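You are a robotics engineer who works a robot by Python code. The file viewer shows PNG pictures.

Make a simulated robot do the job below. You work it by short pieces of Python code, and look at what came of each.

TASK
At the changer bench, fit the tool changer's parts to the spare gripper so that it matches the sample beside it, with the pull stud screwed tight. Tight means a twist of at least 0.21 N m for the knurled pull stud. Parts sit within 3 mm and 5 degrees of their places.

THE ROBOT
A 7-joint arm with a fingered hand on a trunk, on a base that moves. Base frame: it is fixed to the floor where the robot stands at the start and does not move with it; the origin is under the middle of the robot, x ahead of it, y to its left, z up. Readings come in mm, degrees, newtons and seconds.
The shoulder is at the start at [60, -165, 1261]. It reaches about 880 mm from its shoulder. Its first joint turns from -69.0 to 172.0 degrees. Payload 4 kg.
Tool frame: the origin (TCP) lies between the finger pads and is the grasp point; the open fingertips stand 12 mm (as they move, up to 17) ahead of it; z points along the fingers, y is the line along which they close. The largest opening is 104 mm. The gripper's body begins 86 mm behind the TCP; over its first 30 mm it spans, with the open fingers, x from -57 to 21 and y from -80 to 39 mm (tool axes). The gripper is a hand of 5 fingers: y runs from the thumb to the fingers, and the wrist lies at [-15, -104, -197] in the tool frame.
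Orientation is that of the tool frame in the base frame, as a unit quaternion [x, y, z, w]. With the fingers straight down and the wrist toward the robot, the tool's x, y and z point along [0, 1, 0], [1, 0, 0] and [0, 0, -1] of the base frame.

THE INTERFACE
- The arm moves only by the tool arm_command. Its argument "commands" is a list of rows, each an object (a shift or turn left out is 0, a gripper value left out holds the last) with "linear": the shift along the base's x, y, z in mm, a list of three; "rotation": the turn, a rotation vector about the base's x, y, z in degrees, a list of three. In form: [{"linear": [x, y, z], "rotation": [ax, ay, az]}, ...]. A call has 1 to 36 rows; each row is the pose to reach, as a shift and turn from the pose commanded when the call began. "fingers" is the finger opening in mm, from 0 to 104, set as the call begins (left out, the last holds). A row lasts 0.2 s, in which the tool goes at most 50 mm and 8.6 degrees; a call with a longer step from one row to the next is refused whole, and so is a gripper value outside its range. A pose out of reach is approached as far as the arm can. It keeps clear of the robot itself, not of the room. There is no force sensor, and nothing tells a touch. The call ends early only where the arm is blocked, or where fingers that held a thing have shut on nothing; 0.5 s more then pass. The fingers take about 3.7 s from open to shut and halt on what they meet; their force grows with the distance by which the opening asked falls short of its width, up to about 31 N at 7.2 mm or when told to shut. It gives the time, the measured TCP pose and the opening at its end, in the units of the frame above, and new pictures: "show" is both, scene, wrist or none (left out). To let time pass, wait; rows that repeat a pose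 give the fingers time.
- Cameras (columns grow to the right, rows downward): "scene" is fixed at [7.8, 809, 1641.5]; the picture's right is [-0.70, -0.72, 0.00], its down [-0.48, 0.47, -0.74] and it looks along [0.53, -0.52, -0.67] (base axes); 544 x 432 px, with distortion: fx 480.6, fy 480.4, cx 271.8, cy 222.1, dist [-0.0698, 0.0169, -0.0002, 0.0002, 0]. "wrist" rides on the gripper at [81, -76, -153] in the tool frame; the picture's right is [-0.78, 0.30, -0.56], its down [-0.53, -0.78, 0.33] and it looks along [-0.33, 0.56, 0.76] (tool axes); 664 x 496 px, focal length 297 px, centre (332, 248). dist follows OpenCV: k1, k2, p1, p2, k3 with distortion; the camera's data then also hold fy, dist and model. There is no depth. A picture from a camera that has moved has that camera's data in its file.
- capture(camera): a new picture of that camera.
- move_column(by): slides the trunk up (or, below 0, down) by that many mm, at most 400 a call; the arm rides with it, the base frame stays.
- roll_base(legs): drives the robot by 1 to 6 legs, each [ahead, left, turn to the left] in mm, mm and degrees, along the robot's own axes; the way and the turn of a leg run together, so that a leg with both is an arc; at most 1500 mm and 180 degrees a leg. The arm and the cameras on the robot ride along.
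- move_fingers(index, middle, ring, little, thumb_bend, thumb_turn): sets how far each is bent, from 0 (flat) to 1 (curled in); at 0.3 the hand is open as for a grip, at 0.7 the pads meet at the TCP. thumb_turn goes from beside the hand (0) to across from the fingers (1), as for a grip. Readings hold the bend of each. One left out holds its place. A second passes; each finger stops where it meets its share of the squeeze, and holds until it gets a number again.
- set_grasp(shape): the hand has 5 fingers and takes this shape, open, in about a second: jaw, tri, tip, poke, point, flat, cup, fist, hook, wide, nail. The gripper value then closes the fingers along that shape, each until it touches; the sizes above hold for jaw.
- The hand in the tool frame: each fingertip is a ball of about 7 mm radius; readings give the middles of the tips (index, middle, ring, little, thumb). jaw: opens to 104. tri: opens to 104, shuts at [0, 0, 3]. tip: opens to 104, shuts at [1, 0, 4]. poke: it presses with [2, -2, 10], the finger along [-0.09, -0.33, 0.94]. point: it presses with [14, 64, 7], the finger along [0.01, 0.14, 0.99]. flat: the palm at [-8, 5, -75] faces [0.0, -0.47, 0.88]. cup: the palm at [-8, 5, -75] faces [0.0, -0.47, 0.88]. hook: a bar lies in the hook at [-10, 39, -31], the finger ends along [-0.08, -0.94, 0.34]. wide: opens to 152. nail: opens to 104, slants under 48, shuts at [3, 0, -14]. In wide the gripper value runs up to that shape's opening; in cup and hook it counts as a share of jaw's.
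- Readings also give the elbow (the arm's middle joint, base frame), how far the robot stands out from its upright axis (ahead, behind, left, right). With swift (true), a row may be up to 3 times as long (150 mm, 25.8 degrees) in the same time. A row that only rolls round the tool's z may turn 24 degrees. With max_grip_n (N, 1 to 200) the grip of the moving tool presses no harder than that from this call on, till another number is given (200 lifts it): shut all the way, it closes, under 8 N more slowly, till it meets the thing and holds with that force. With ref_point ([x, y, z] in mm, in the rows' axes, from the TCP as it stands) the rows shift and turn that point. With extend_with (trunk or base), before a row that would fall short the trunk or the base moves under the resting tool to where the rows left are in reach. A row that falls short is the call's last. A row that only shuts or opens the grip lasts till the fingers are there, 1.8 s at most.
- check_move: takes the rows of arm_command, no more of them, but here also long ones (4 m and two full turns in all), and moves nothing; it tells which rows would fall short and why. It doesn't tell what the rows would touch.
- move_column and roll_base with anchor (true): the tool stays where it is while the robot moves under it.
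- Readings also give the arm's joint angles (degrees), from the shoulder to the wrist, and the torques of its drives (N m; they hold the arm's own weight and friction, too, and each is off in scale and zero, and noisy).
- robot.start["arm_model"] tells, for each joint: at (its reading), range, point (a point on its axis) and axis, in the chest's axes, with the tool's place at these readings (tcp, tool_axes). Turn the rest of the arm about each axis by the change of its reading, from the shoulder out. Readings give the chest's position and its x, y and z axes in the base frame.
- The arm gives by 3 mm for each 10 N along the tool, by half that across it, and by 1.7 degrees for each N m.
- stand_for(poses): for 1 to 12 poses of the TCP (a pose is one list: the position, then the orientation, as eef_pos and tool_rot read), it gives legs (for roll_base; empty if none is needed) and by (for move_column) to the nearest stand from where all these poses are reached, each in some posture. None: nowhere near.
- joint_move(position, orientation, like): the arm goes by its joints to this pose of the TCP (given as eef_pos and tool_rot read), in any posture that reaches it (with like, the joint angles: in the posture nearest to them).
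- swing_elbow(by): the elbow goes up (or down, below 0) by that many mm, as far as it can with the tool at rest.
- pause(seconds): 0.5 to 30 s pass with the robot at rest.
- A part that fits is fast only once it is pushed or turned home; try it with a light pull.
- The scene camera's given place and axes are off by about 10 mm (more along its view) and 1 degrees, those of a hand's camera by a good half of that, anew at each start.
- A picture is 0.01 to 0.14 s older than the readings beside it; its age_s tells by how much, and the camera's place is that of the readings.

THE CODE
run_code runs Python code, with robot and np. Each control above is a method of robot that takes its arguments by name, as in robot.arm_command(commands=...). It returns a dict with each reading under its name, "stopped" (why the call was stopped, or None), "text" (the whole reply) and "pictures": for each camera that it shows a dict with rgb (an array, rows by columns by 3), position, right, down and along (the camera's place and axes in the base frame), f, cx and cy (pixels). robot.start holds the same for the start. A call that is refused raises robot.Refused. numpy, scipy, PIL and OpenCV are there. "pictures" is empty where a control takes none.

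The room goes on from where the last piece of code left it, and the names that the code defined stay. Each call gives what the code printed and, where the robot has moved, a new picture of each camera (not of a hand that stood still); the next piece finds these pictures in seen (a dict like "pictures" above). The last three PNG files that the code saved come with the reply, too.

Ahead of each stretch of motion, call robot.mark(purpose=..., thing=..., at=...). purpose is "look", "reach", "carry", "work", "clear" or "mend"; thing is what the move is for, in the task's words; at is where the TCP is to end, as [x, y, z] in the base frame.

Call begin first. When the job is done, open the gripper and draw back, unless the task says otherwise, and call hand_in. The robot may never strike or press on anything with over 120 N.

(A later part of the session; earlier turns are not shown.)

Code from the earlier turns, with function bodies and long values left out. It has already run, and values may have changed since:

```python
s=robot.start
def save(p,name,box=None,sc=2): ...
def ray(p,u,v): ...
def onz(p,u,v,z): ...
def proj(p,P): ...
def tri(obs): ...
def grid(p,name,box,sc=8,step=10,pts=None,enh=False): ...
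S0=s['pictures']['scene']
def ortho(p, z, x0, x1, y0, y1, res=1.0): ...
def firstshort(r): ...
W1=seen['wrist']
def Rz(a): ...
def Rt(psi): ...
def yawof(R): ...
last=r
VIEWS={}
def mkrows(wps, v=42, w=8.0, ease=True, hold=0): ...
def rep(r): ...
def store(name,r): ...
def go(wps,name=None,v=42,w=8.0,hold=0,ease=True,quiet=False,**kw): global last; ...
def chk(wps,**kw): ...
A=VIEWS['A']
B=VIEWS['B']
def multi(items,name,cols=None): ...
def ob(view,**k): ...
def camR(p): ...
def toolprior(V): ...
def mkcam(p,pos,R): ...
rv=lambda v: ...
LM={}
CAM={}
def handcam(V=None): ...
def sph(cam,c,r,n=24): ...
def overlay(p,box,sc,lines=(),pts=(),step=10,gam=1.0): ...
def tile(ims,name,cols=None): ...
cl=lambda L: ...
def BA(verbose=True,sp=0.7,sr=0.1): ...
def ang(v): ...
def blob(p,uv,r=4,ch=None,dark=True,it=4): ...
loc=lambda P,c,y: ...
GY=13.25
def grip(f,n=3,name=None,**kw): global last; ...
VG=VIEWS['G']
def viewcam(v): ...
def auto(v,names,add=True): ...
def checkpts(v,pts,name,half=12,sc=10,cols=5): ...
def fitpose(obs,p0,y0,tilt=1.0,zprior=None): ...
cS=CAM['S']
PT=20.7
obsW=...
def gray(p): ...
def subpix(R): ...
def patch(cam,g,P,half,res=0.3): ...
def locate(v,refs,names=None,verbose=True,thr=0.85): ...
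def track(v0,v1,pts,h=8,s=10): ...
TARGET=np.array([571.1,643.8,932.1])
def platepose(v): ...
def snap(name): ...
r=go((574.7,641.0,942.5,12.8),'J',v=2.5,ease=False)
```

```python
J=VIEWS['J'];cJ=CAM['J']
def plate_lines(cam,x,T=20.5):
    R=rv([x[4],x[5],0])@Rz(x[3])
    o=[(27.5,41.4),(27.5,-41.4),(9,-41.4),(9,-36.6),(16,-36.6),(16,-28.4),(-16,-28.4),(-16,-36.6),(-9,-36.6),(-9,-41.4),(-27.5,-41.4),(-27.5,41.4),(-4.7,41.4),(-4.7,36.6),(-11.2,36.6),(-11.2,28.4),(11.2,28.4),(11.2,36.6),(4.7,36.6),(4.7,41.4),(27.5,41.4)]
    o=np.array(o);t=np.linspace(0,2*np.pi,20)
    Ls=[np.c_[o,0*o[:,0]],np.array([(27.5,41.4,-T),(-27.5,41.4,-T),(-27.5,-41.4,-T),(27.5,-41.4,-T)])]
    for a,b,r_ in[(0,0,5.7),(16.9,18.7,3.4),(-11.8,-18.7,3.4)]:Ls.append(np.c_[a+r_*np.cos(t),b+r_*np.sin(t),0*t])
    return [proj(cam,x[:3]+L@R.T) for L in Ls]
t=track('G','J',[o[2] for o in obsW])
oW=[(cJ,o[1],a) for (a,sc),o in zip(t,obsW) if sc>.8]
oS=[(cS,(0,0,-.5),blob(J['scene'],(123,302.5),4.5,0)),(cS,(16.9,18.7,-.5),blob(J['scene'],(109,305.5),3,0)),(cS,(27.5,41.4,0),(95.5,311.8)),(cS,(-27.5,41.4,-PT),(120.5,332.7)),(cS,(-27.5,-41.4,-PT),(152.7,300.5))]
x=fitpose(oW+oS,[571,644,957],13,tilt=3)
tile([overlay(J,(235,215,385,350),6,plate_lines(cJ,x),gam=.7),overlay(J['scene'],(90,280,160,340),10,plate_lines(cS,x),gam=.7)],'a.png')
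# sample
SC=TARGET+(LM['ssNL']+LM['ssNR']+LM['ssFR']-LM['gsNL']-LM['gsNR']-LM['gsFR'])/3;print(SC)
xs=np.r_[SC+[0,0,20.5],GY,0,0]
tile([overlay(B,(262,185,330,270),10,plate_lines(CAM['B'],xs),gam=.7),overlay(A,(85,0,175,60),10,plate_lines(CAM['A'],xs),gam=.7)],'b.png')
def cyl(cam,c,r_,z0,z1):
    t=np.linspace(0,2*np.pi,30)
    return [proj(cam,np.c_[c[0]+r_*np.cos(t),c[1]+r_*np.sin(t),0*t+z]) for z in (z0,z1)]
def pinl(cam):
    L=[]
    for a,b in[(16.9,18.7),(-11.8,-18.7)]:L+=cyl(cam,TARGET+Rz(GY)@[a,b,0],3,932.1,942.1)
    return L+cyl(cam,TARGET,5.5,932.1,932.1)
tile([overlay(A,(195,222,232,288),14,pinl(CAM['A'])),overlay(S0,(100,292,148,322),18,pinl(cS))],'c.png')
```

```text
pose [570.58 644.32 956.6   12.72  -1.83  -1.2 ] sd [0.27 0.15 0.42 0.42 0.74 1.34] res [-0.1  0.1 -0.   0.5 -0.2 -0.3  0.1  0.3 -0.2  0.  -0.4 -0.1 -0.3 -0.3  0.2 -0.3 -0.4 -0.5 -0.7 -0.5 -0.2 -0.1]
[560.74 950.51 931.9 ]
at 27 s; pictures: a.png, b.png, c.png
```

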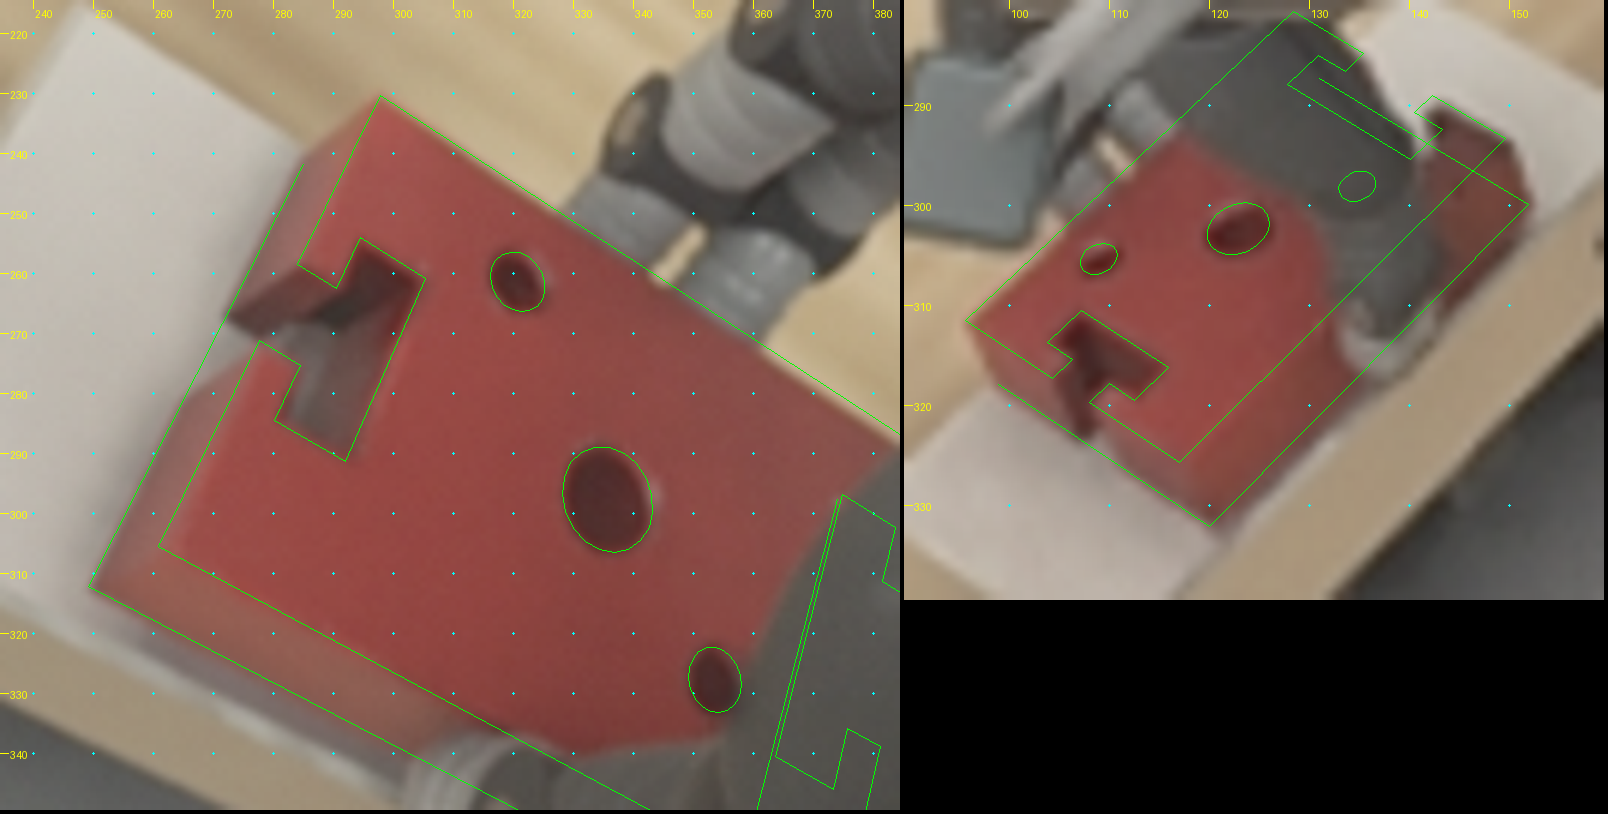

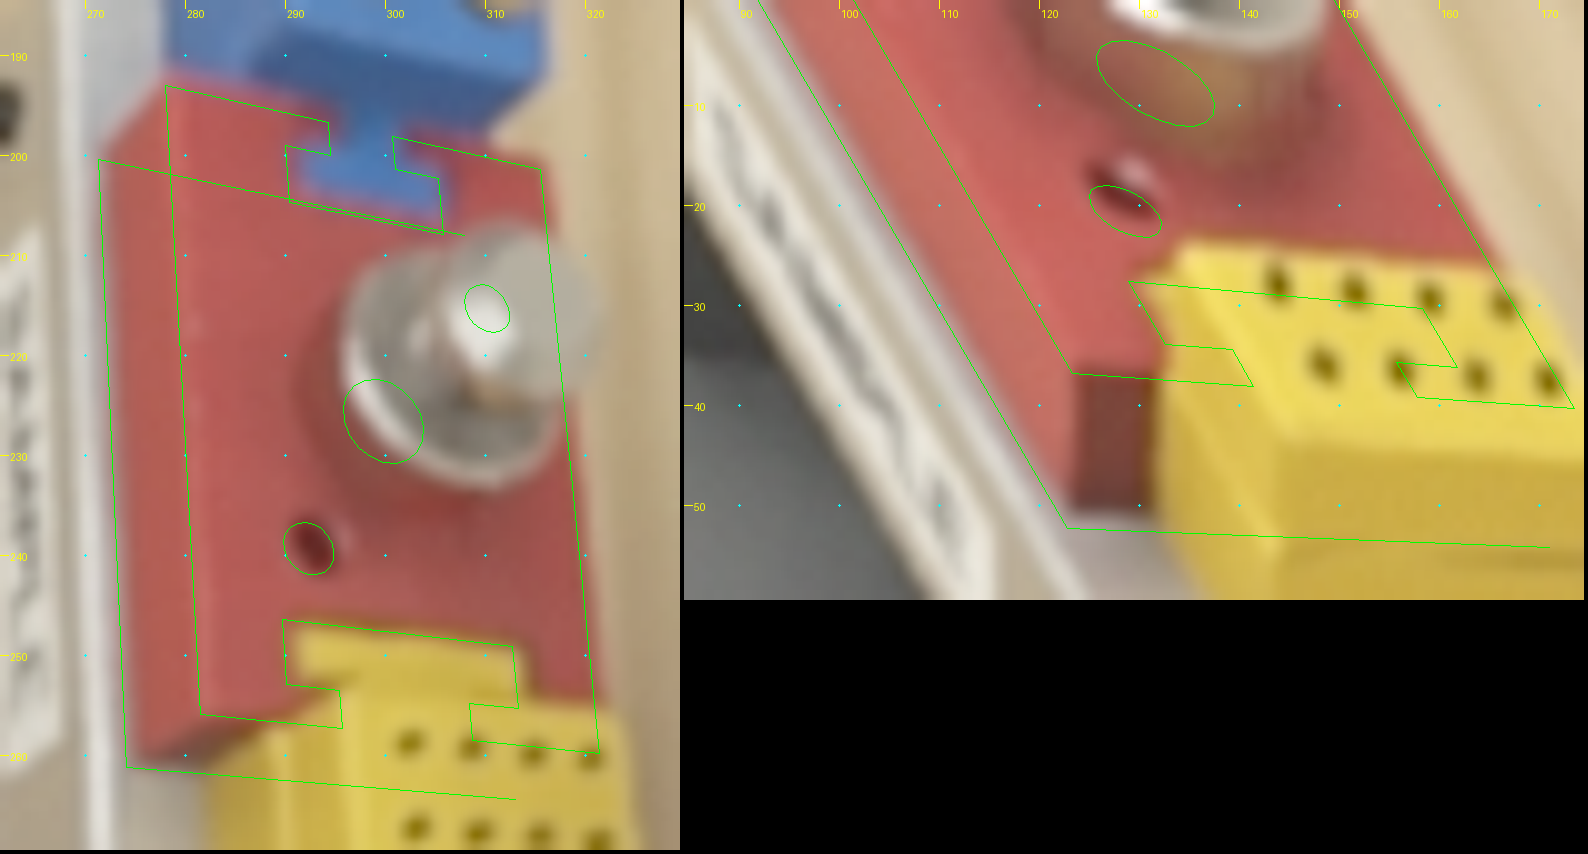

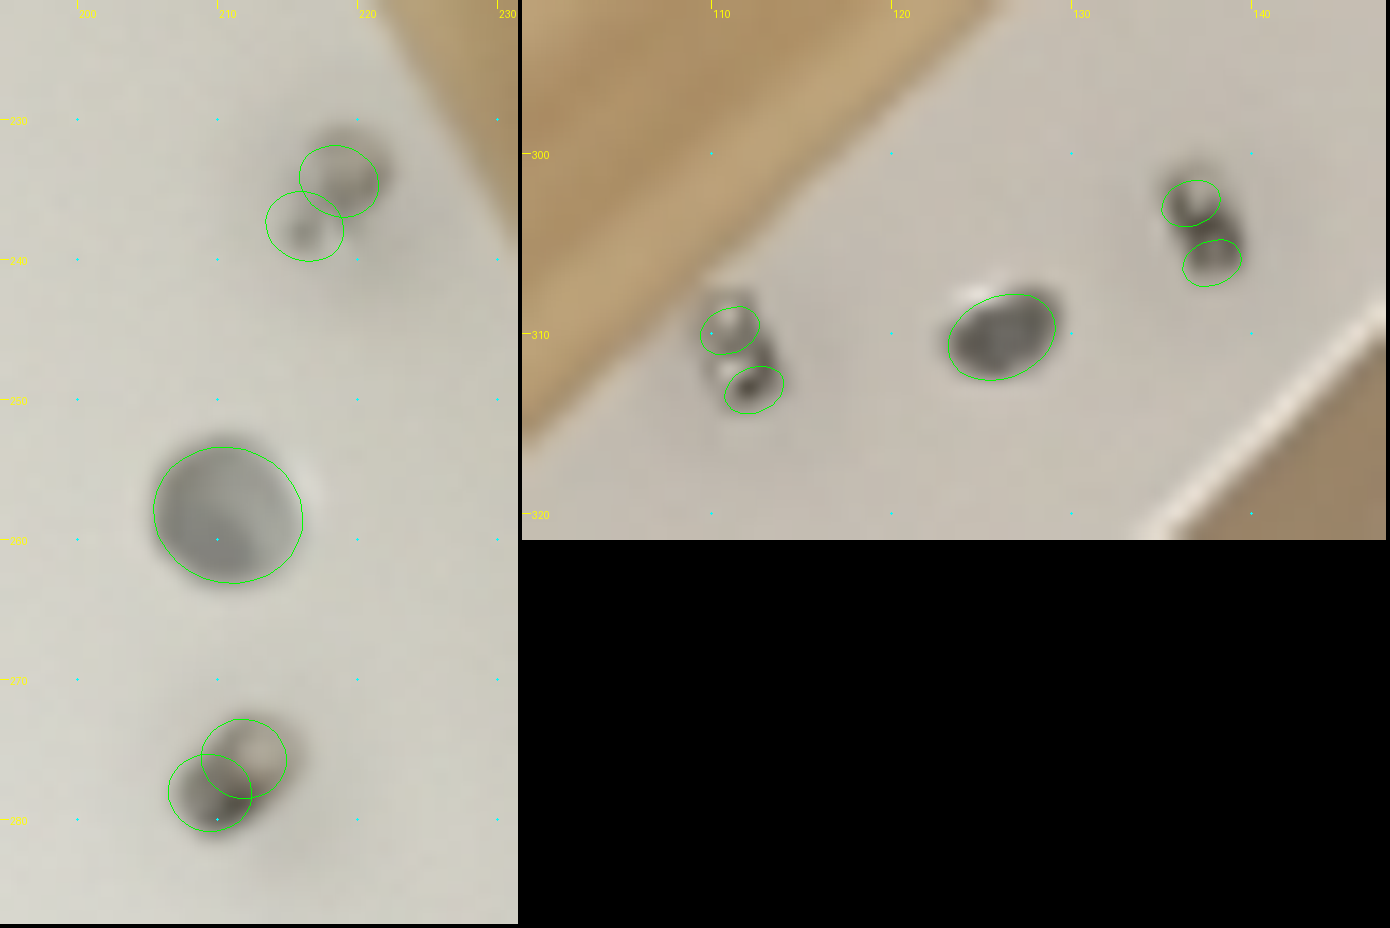

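```python
AM=s['arm_model']
def fk(j):
    R=np.eye(3);t=np.zeros(3);P=[];Ax=[]
    for k in range(7):
        p=R@np.array(AM['point'][k])+t;a=R@np.array(AM['axis'][k]);a/=np.linalg.norm(a);P.append(p);Ax.append(a)
        Q=rv(a*(j[k]-AM['at'][k]));R=Q@R;t=Q@(t-p)+p
    return R@np.array(AM['tcp'])+t,R@np.array(AM['tool_axes']).T,np.array(P),np.array(Ax)
def jac(j):
    tcp,R,P,Ax=fk(j);Rc=Rz(13.0)
    return np.c_[np.cross(Ax,(tcp-P)/1000)@Rc.T,Ax@Rc.T]
Jm=jac(J['j']);print(Jm)
tH=np.array([12.17,-0.01,7.09,0.87,-0.85,-0.08,-0.03]);tI=np.array([11.98,0.77,6.27,0.01,-1.15,0.23,0.06]);tJ=np.array(last['joint torques'])
for t_ in (tI,tJ): print(np.linalg.lstsq(Jm[:,:3],-(t_-tH),rcond=None)[:2])
print(last['text'])
```

```text
[[ 0.3   0.07  0.45  0.22 -0.97  0.  ]
 [ 0.34 -0.47 -0.09 -0.35 -0.08 -0.93]
 [ 0.15  0.16  0.36  0.93 -0.11 -0.34]
 [-0.34  0.13  0.12  0.35  0.03  0.94]
 [-0.2  -0.03 -0.1  -0.16  0.99  0.03]
 [ 0.04 -0.22 -0.02 -0.79 -0.11 -0.6 ]
 [ 0.    0.04  0.01  0.59  0.14 -0.8 ]]
(array([-1.79,  0.24,  2.01]), array([0.22]))
(array([-1.81,  0.94, 11.31]), array([1.21]))
time: 26.6
eef_pos: [573.8, 642.4, 951.8]
tool_rot: [0.623, 0.782, 0.005, -0.003]
opening: 48.4
shape: tri
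bend: [0.52, 0.52, 1.0, 1.0, 0.55, 1.0]
fingertips: [[8.7, 30.9, 4.1], [-8.7, 30.4, 3.3], [-25.5, -5.5, -66.4], [-37.0, -5.4, -70.2], [1.3, -33.8, 3.0]]
joint angles: [68.8, 18.7, -86.6, 105.9, -147.4, 89.0, -93.9]
joint torques: [8.07, 1.83, 2.28, -1.13, -0.35, 0.53, -0.09]
elbow: [506.9, 284.0, 1143.4]
joints allow a turn about the tool's z of: [290.0, -60.0]
trunk travel left (down, up): [-756.0, 154.0]
robot x, y, heading: [93.8, 447.9, 13.0]
stands out: [578.0, 240.0, 240.0, 313.0]
chest position: [92.6, 449.0, 1261.9]
chest axes: [[0.9744, 0.225, 0.0], [-0.225, 0.9744, 0.0013], [0.0003, -0.0012, 1.0]]
at 27 s; pictures: none, as the robot has not moved
```

```python
def force(r,t0): 
    return np.linalg.lstsq(jac(r['joint angles'])[:,:3],-(np.array(r['joint torques'])-t0),rcond=None)[0]
robot.mark(purpose="work",thing="red changer plate",at=[573,642,946])
r=go([(574.5,641.0,942,12.8),(574.3,641.0,930,12.8)],'K',v=2.0,ease=False,fingers=40,max_grip_n=200)
locate('K',['G']);x=platepose('K');print(r['fingertips'],'F',force(r,tH))
K=VIEWS['K']
tile([overlay(K,(235,215,385,370),6,plate_lines(CAM['K'],x),gam=.7),overlay(K['scene'],(90,280,160,340),10,plate_lines(cS,x),gam=.7)],'a.png')
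```

```text
t 28.3 stopped None eef [572.7, 643.0, 944.5] yaw 12.75 z-axis [0.57 0.72] | cmd [574.3 641.  930. ] 12.8 err [-1.6  2.  14.5] open 45.9
   j [68.2, 18.5, -87.3, 105.3, -148.5, 88.3, -93.4] tq [5.11, 1.01, -0.65, -1.79, 0.6, 0.3, -0.1] trunk [-756.0, 154.0]
K ['gsFL', 'gsNL', 'gsNR', 'ssFR', 'gbL', 'bp1', 'bp2', 'gFL', 'gNL'] rms 0.24 tool [573.57 643.7  944.13] yaw 12.76 tilt [0.49 0.69] tool-cmd [-0.73  2.7  14.13] dx [ 0.51  0.2   0.   -0.02  0.06  0.  ]
in-hand shift [((7.4, -0.6), 0.98), ((6.0, -1.7), 0.99), ((6.9, -0.4), 0.64), ((4.6, -2.7), 0.98), ((0.0, 0.0), 0), ((4.1, 0.8), 0.98)]
pose [570.74 644.49 956.5   13.12  -1.06  -0.25] sd [0.39 0.19 0.66 0.55 1.12 1.79] res [-0.  -0.1 -0.1  0.   0.2 -0.  -0.   0.1 -0.2 -0. ]
plate-target [-0.36  0.69  4.4 ]
[[7.5, 30.0, 3.9], [-8.9, 31.0, 3.0], [-25.5, -5.5, -66.4], [-37.0, -5.4, -70.2], [0.0, -34.4, 3.1]] F [-1.42 -1.53 18.96]
at 28 s; pictures: scene, wrist, a.png
```

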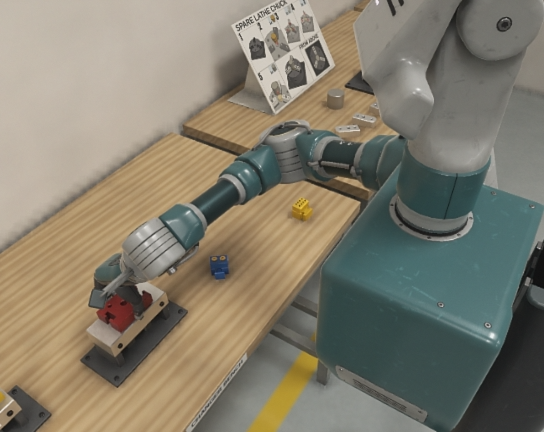

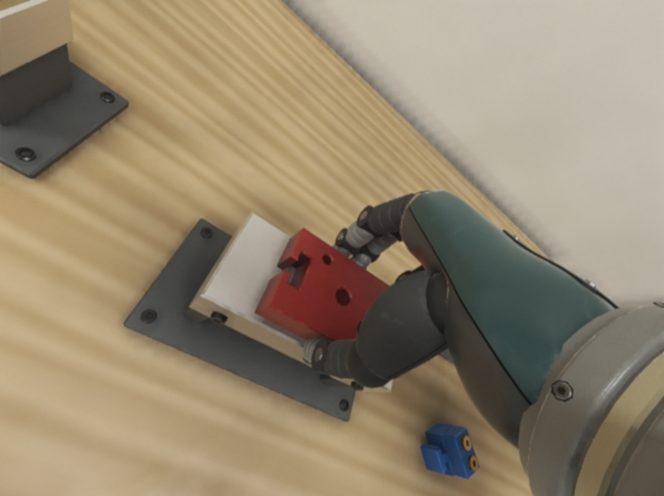

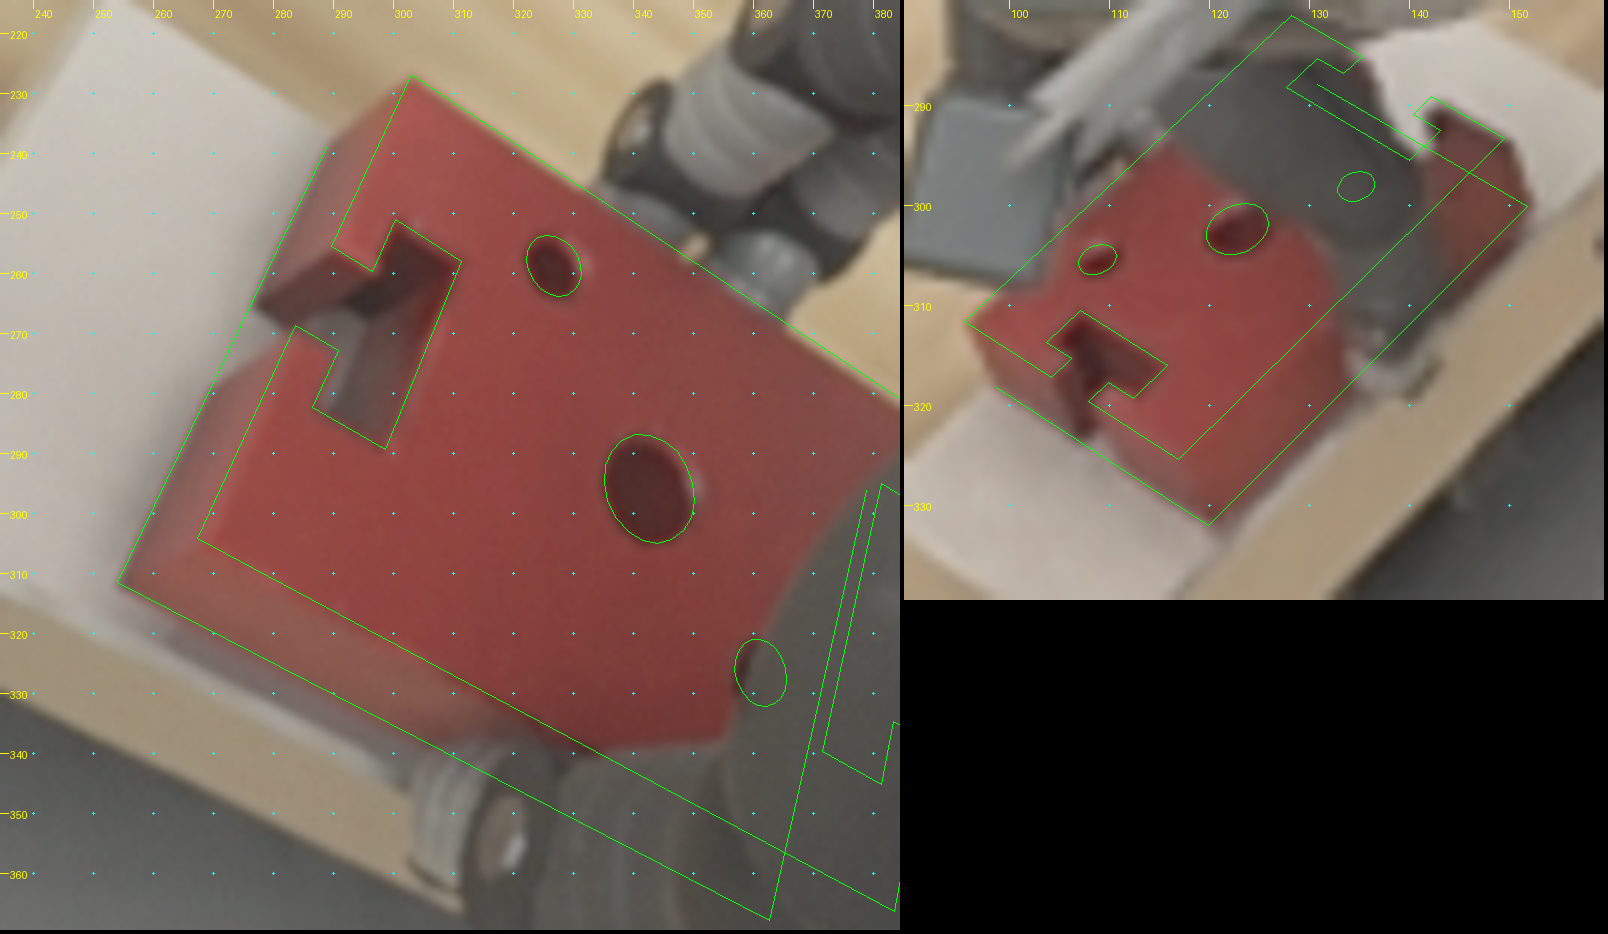

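```python
robot.mark(purpose="reach",thing="top of the red changer plate",at=[573,644,975])
r=go((575,641.5,945,12.8),v=4,ease=False,fingers=62)
r=go((575,642.5,980,13),'L',v=14)
locate('L',['G'])
Lv=VIEWS['L']
xs=np.r_[TARGET+[0,0,20.5],GY,0,0]
tile([overlay(Lv,(215,215,385,370),6,plate_lines(CAM['L'],x)+[(l,(255,255,0)) for l in plate_lines(CAM['L'],xs)],gam=.7),overlay(Lv['scene'],(90,280,160,340),9,plate_lines(cS,x),gam=.7)],'a.png')
```

```text
t 29.6 stopped None eef [575.0, 640.8, 946.5] yaw 12.75 z-axis [-0.25  0.05] | cmd [575.  641.5 945. ] 12.8 err [ 0.  -0.7  1.5] open 60.7
   j [68.8, 18.6, -87.2, 105.6, -147.3, 89.0, -93.7] tq [11.96, -0.36, 6.77, 1.87, -0.62, 0.0, 0.01] trunk [-756.0, 154.0]
t 30.9 stopped None eef [575.2, 642.4, 978.6] yaw 12.75 z-axis [-0.25  0.05] | cmd [575.  642.5 980. ] 13.0 err [ 0.2 -0.1 -1.4] open 60.6
   j [71.9, 18.7, -84.9, 107.4, -143.6, 91.9, -94.5] tq [12.14, -0.64, 6.77, 1.36, -0.5, -0.12, -0.06] trunk [-756.0, 154.0]
L ['gsFL', 'gsNL', 'gsNR', 'ssFR', 'gbL', 'bp1', 'bp2', 'gFL', 'gNL'] rms 0.50 tool [575.18 641.64 979.47] yaw 12.77 tilt [-0.05  0.06] tool-cmd [ 0.18 -0.86 -0.53] dx [ 0.45 -0.37 -0.05 -0.01 -0.19  0.07]
at 31 s; pictures: scene, wrist, a.png
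```

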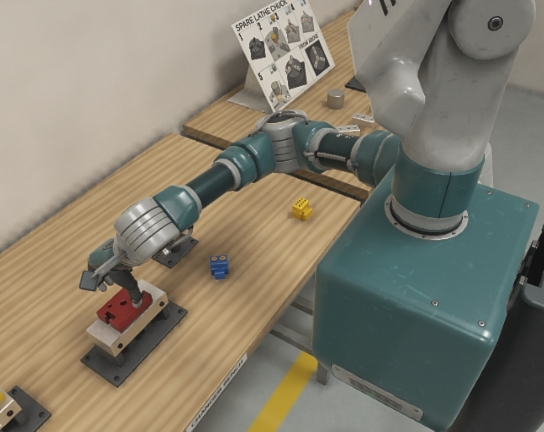

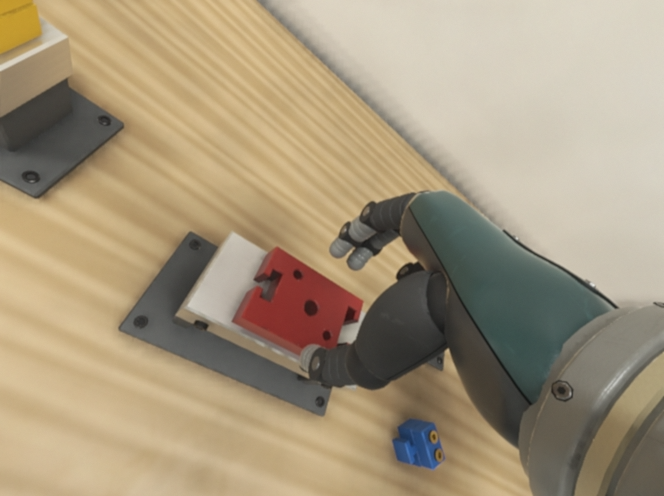

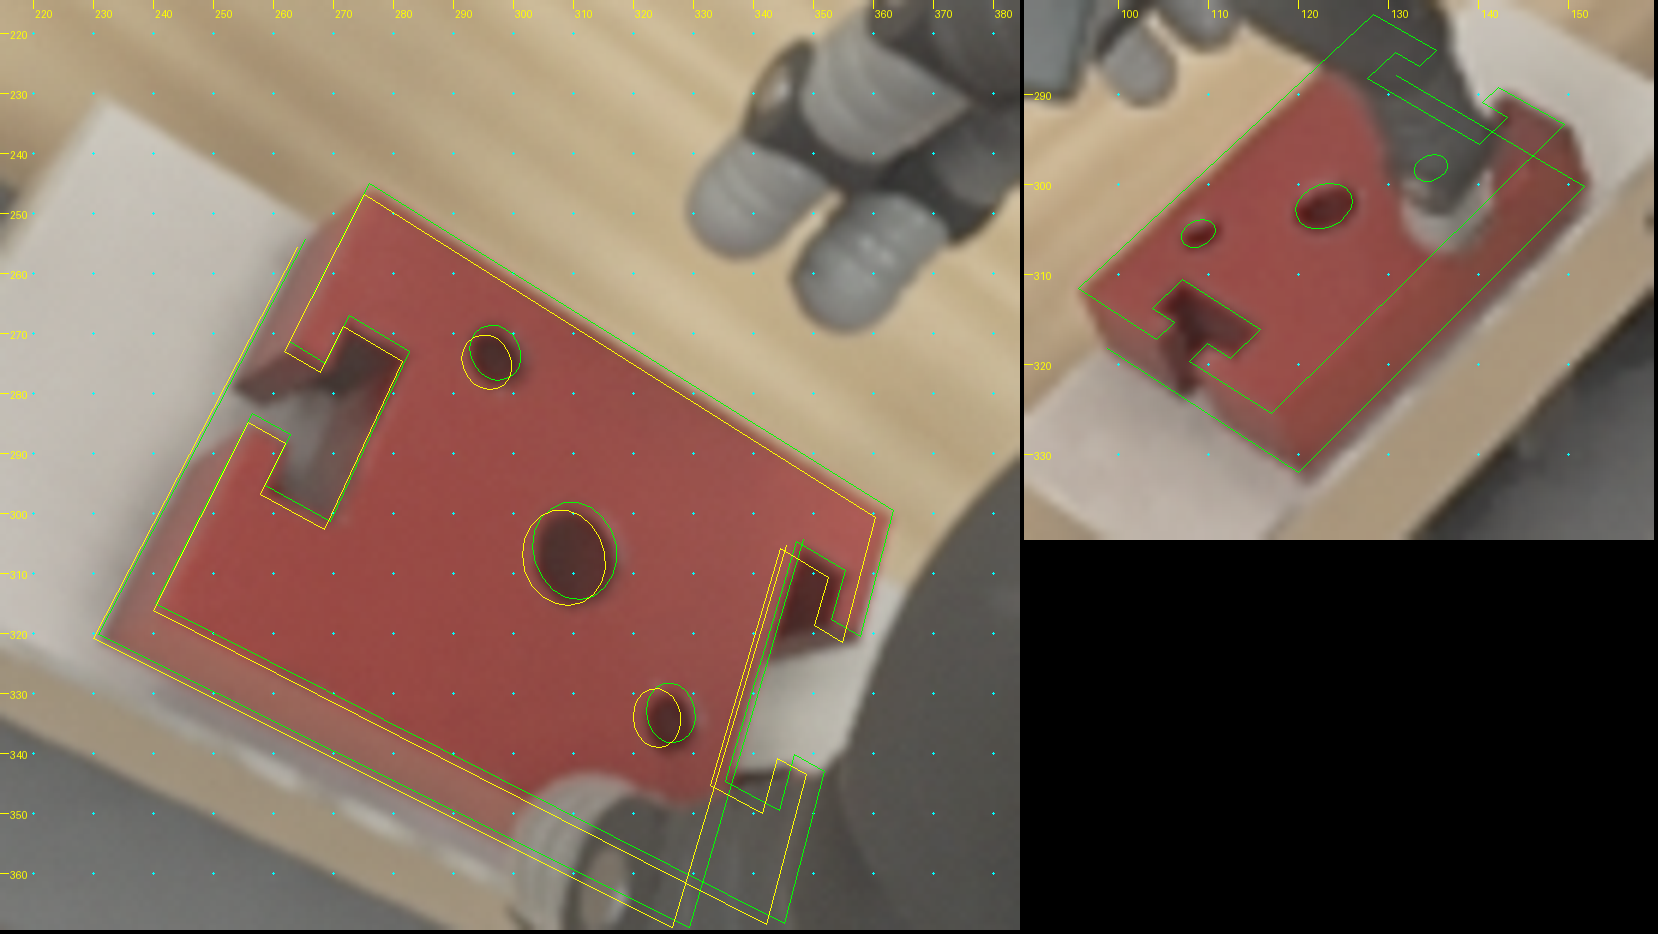

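```python
for n,uv in VIEWS['L']['found'].items(): print(n,uv-proj(CAM['L'],LM[n])[0])
locate('L',['G'],names=['gsFL','gsNL','gsNR','ssFR','ssNR','gbL','bp1','bp2'])
off=(LM['ssNL']+LM['ssNR']+LM['ssFR']-LM['gsNL']-LM['gsNR']-LM['gsFR'])/3
print(off,LM['sbR']-LM['gbR'])
def gtop(cam,o): return [proj(cam,np.array([LM[n] for n in('gFL','gNL','gNR','gFR','gFL')])+o)]
xs=np.r_[TARGET+off+[0,0,24],GY,0,0]
tile([overlay(B,(255,170,330,295),8,plate_lines(CAM['B'],xs)+gtop(CAM['B'],off),gam=.7),overlay(A,(85,0,195,85),8,plate_lines(CAM['A'],xs)+gtop(CAM['A'],off),gam=.7)],'b.png')
tile([overlay(VG,(0,0,100,120),8,plate_lines(CAM['G'],xs)[:0]+gtop(CAM['G'],off),gam=.8),overlay(A,(85,0,195,85),8,gam=.7)],'a.png')
```

```text
gsFL [-0.26 -0.24]
gsNL [-0.08  0.36]
gsNR [-0.1  -0.03]
ssFR [0.06 0.04]
gbL [-0.07  0.16]
bp1 [-0.03  0.09]
bp2 [0.05 0.03]
gFL [-0.07  0.  ]
gNL [ 1.96 -0.52]
L ['gsFL', 'gsNL', 'gsNR', 'ssFR', 'gbL', 'bp1', 'bp2'] rms 0.13 tool [575.47 641.63 979.53] yaw 12.76 tilt [-0.19  0.07] tool-cmd [ 0.47 -0.87 -0.47] dx [ 0.75 -0.39  0.01 -0.   -0.05  0.06]
[-10.36 306.71  -0.2 ] [-10.14 306.61  -0.27]
at 31 s; pictures: b.png, a.png
```

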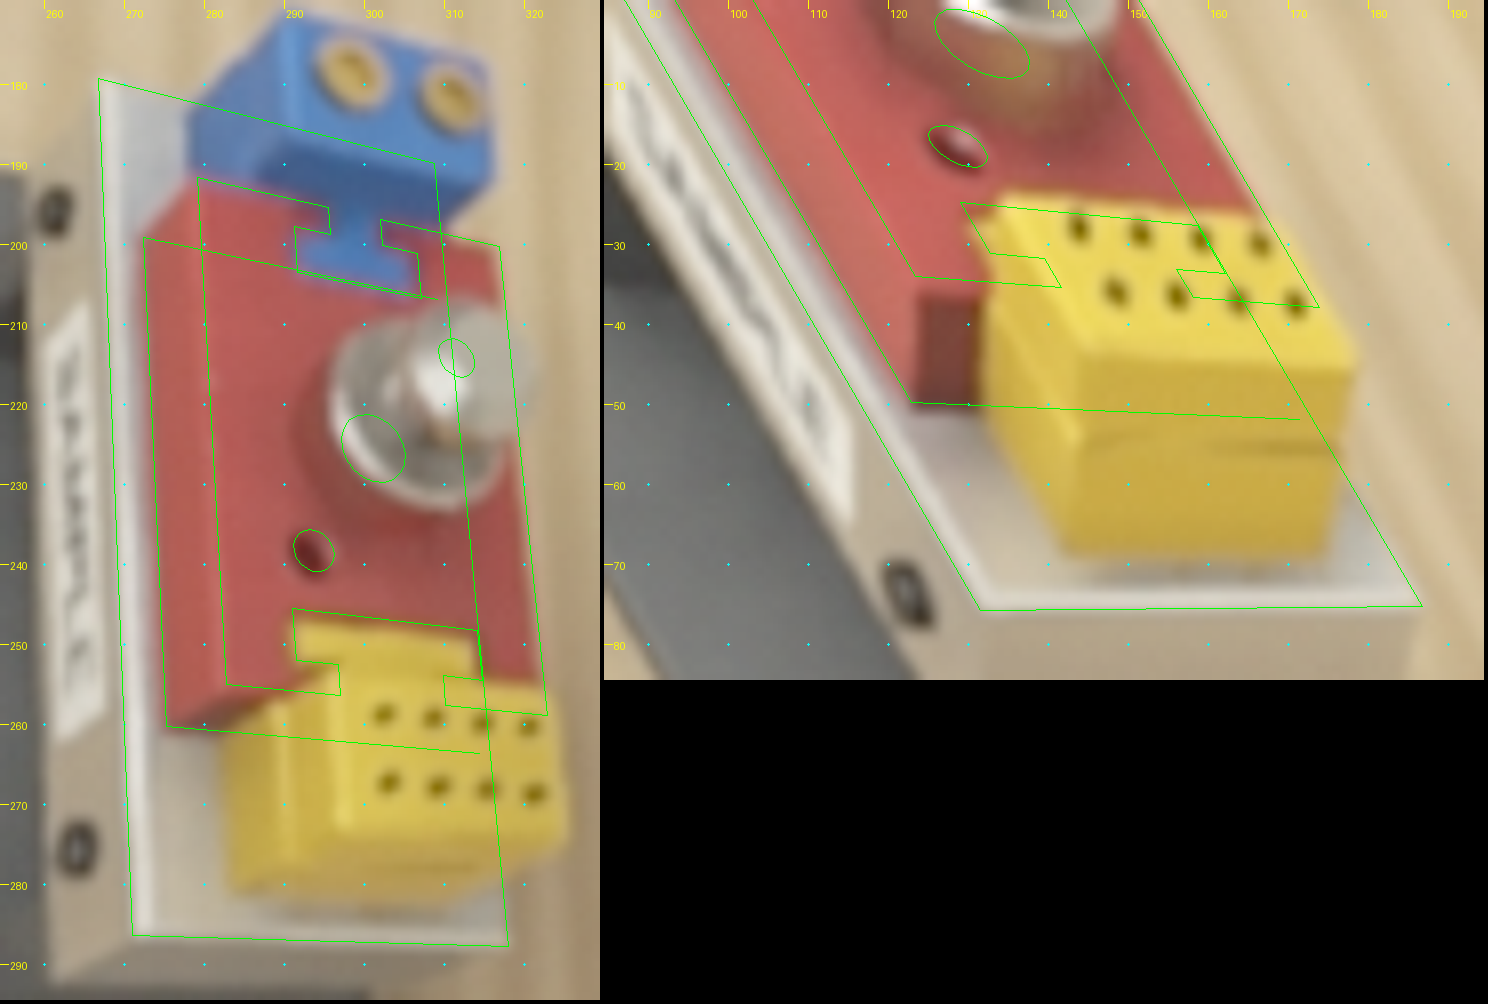

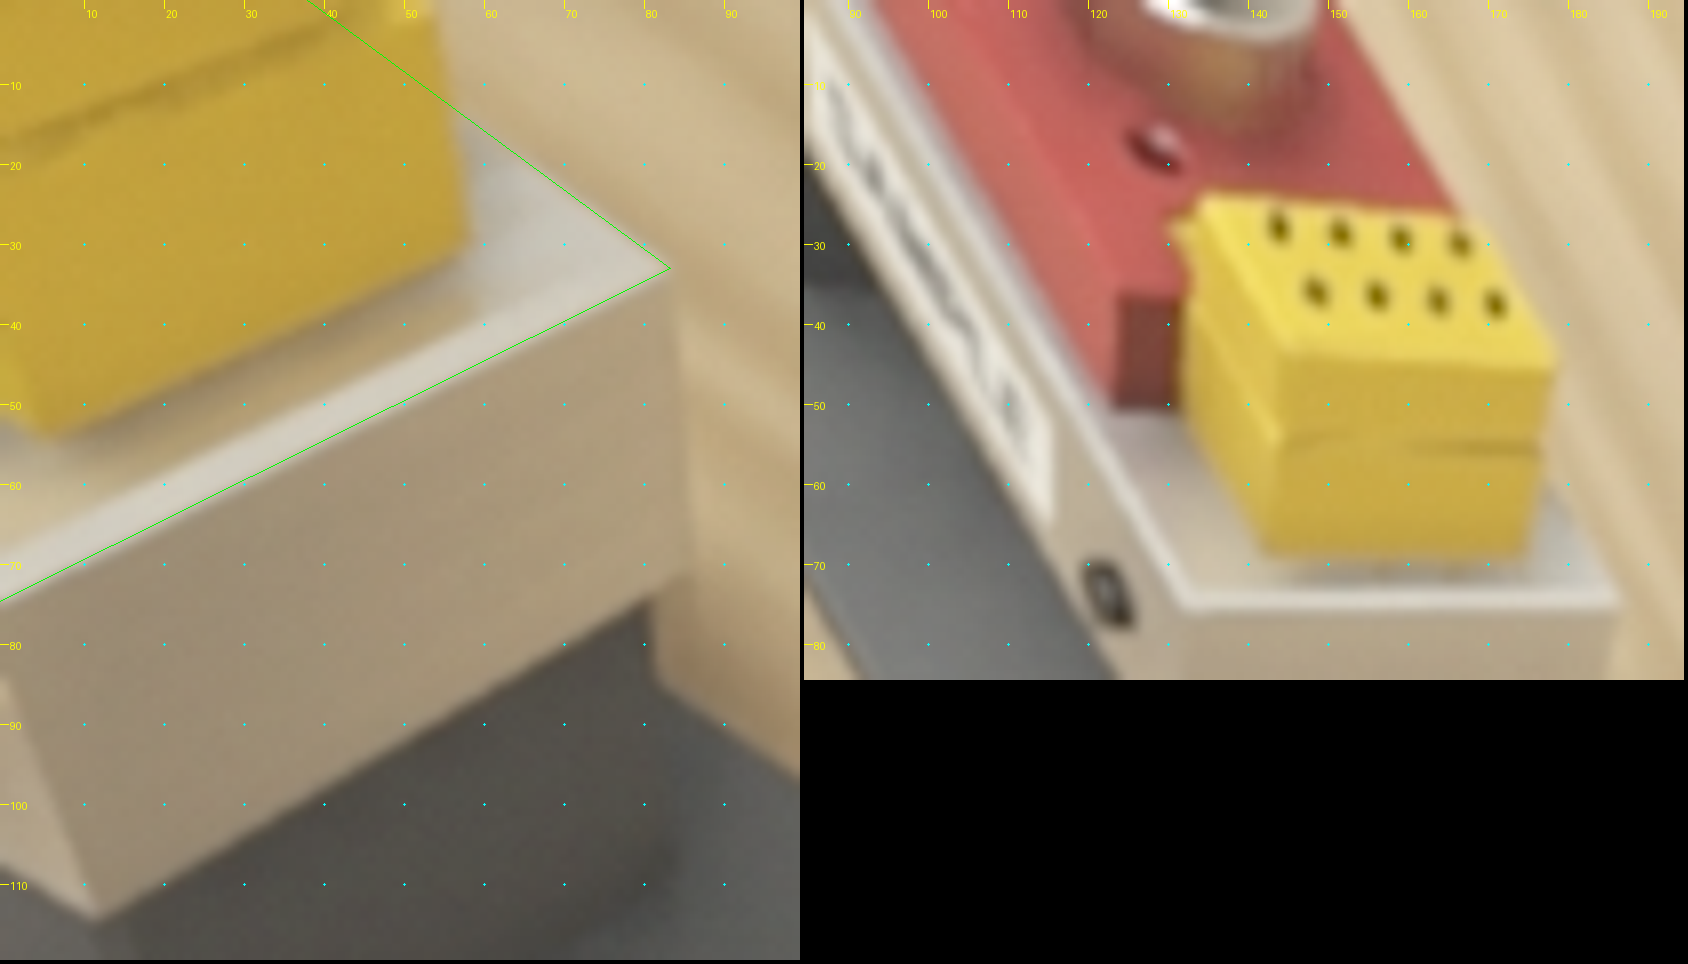

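```python
TS=(LM['tsFL']+LM['tsNL']+LM['tsFR']+LM['tsNR'])/4;print(TS, LM['sy1'],LM['y1'],LM['Rh'])
cW=CAM['W1'];cB=CAM['B'];cA=CAM['A']
def axisz(cam,uv,c):
    o,d=ray(cam,*uv);t=((c[:2]-o[:2])@d[:2])/(d[:2]@d[:2]);P=o+t*d;return P[2].round(1),(P[:2]-c[:2]).round(1)
SC=TARGET+off
print('knob top',axisz(cW,(207,181.8),TS),axisz(cS,(170,227.8),TS),axisz(cB,(314.7,215),SC))
print('collar top',axisz(cW,(203.9,188.3),TS),axisz(cS,(171.3,232.8),TS),axisz(cB,(307.2,221.3),SC))
def studl(cam,c,z0): return cyl(cam,c,13,z0,z0+18)+cyl(cam,c,9,z0+29,z0+36)
tile([overlay(W1,(180,168,225,215),14,studl(cW,TS,888),gam=.7),overlay(S0,(155,218,190,258),16,studl(cS,TS,888),gam=.7),overlay(B,(285,200,330,242),14,studl(cB,SC,956),gam=.7)],'a.png')
tile([overlay(W1,(180,168,225,215),14,gam=.7),overlay(S0,(155,218,190,258),16,gam=.7),overlay(B,(285,200,330,242),14,gam=.7)],'b.png')
```

```text
[708.45 450.17 856.35] [560.45 899.03 973.42] [586.7  145.57 889.73] [695.24 281.62 872.43]
knob top (np.float64(922.7), array([-0. ,  0.1])) (np.float64(920.2), array([0.2, 0.3])) (np.float64(988.0), array([ 0.2, -0.1]))
collar top (np.float64(904.2), array([ 0., -0.])) (np.float64(904.7), array([-0., -0.])) (np.float64(970.2), array([ 0.4, -0.3]))
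at 31 s; pictures: a.png, b.png
```

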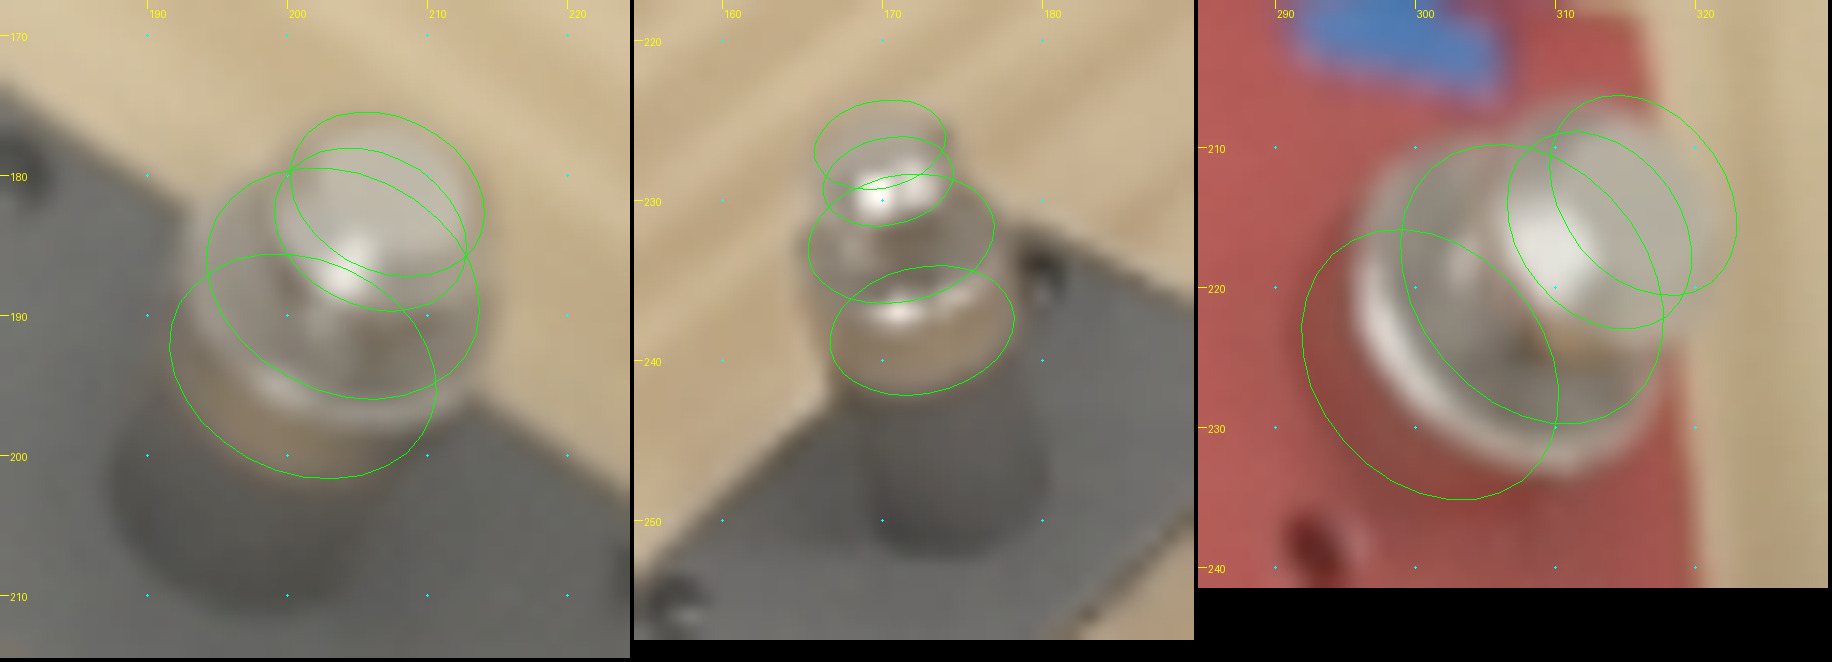

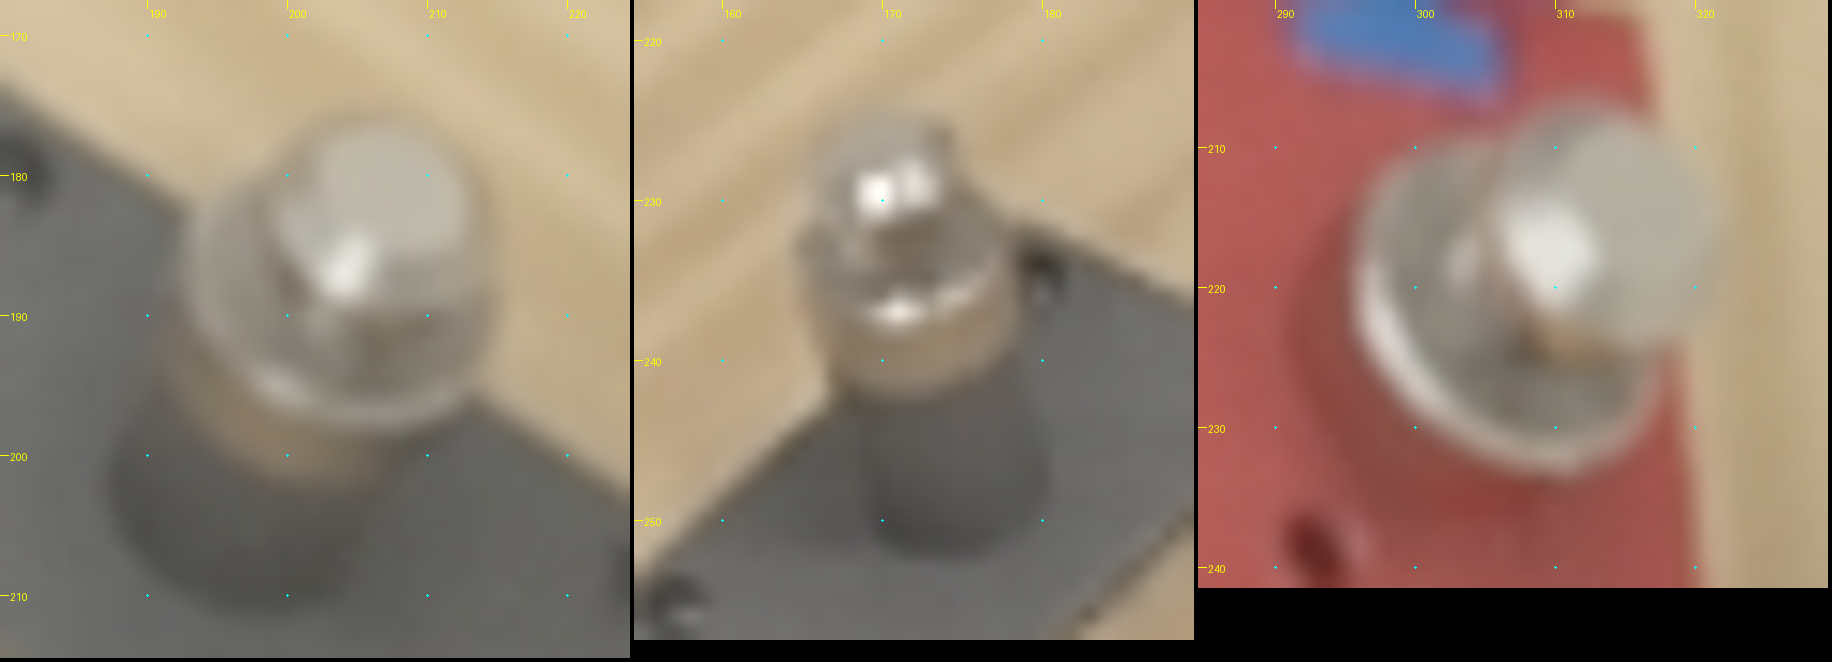

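```python
PLATE=np.array([570.9,644.2,956.3])
wp=[(640,545,985,20),(708.4,450.2,940,25)]
if chk(wp+[(708.4,450.2,902,25)]):
    robot.mark(purpose="reach",thing="knurled pull stud",at=[708,450,902])
    r=go(wp,'M',fingers=48)
    locate('M',['A','W1','E'],names=['tsFL','tsNL','tsFR','tsNR','gsFR','gsNR','gsFL','bp1','bp2'],thr=.75)
    M=VIEWS['M']
    def studl(cam,c,z0): return cyl(cam,c,14,z0,z0+14)+cyl(cam,c,9,z0+26,z0+31)
    tile([overlay(M,(230,230,400,400),6,studl(CAM['M'],TS,889.5),gam=.7)],'a.png')
```

```text
8 every row is in reach
t 32.7 stopped None eef [708.9, 450.1, 942.0] yaw 24.65 z-axis [-0.25  0.03] | cmd [708.4 450.2 940. ] 25.0 err [ 0.5 -0.1  2. ] open 47.5
   j [69.6, 48.7, -83.1, 100.1, -131.9, 57.1, -131.0] tq [11.25, 1.77, 7.5, 1.53, -0.4, -0.33, 0.05] trunk [-756.0, 154.0]
M ['tsFL', 'tsNR', 'gsFR', 'tsNL', 'tsFR'] rms 0.43 tool [708.95 450.45 940.1 ] yaw 24.41 tilt [-0.2  -0.02] tool-cmd [0.55 0.25 0.1 ] dx [ 0.67  0.11 -1.68  0.   -0.   -0.28]
at 33 s; pictures: scene, wrist, a.png
```

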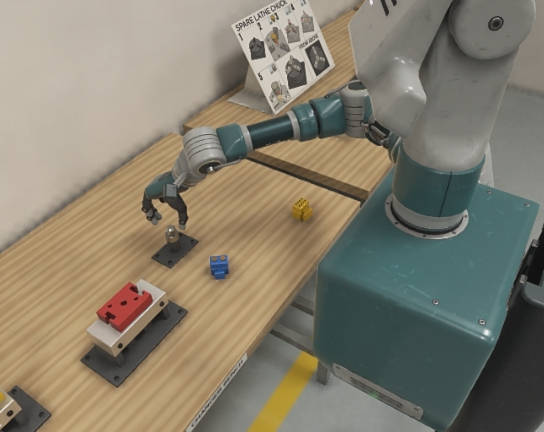

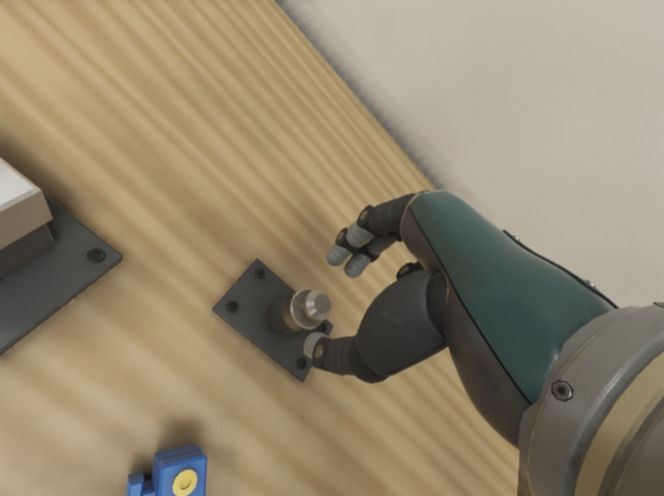

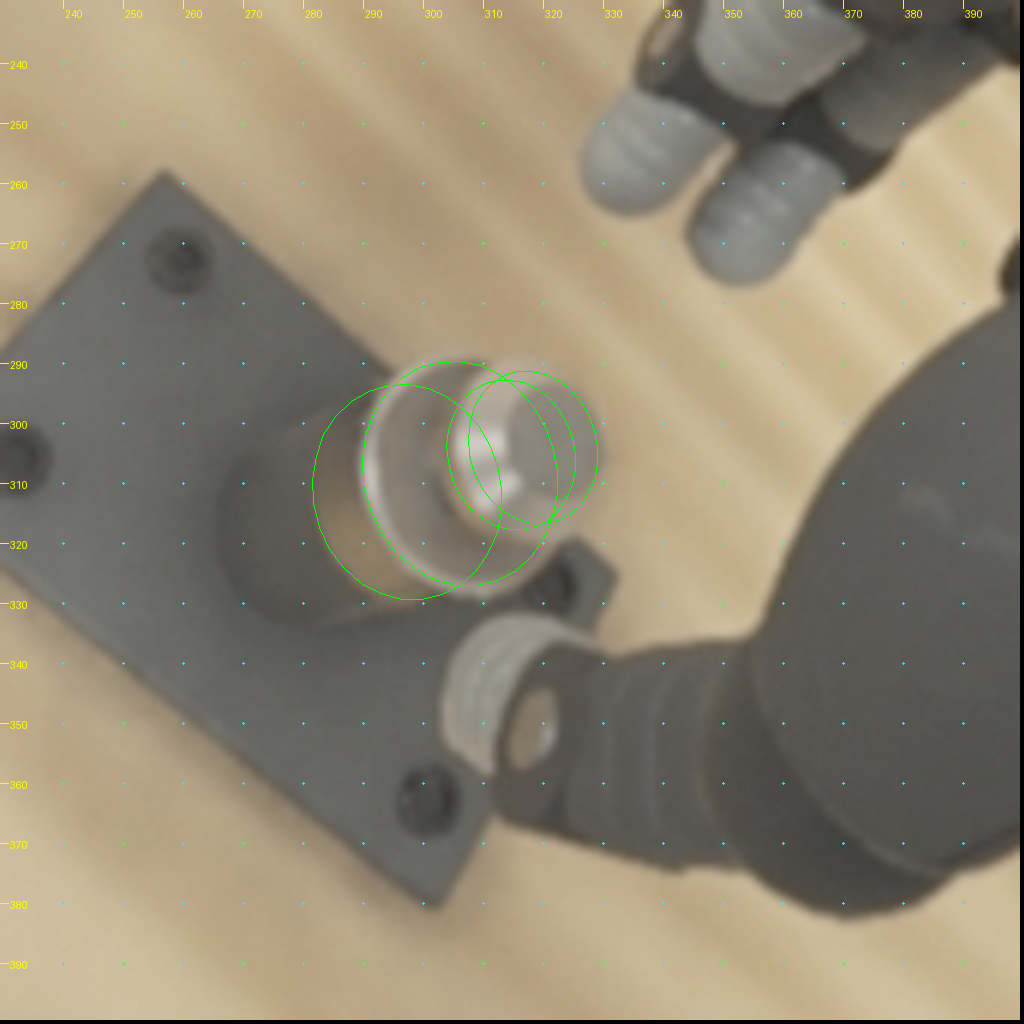

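```python
robot.mark(purpose="reach",thing="knurled pull stud",at=[708,450,901])
r=go((708.2,450.1,900.5,25),'N',v=16)
locate('N',['M'],names=['tsFL','tsNL','tsNR','gsFR'],thr=.75)
N=VIEWS['N']
tile([overlay(N,(230,220,400,390),6,studl(CAM['N'],TS,889.5),gam=.7)],'a.png')
checkpts('M',[proj(CAM['M'],LM[n])[0] for n in('tsFL','tsNL','tsNR','gsFR','gFR','bp1')],'b.png',half=16,sc=9,cols=3)
```

```text
t 33.8 stopped None eef [708.4, 449.3, 900.6] yaw 24.59 z-axis [-0.25  0.03] | cmd [708.2 450.1 900.5] 25.0 err [ 0.2 -0.8  0.1] open 47.5
   j [65.8, 47.4, -84.3, 97.0, -135.9, 53.2, -129.6] tq [11.42, 2.25, 7.08, 1.56, -0.38, -0.43, 0.05] trunk [-756.0, 154.0]
N ['tsFL', 'tsNL', 'gsFR'] rms 0.09 tool [709.37 450.06 899.34] yaw 24.48 tilt [-0.27  0.02] tool-cmd [ 1.17 -0.04 -1.16] dx [ 0.63  0.35 -1.11  0.01  0.   -0.09]
at 34 s; pictures: scene, wrist, a.png, b.png
```

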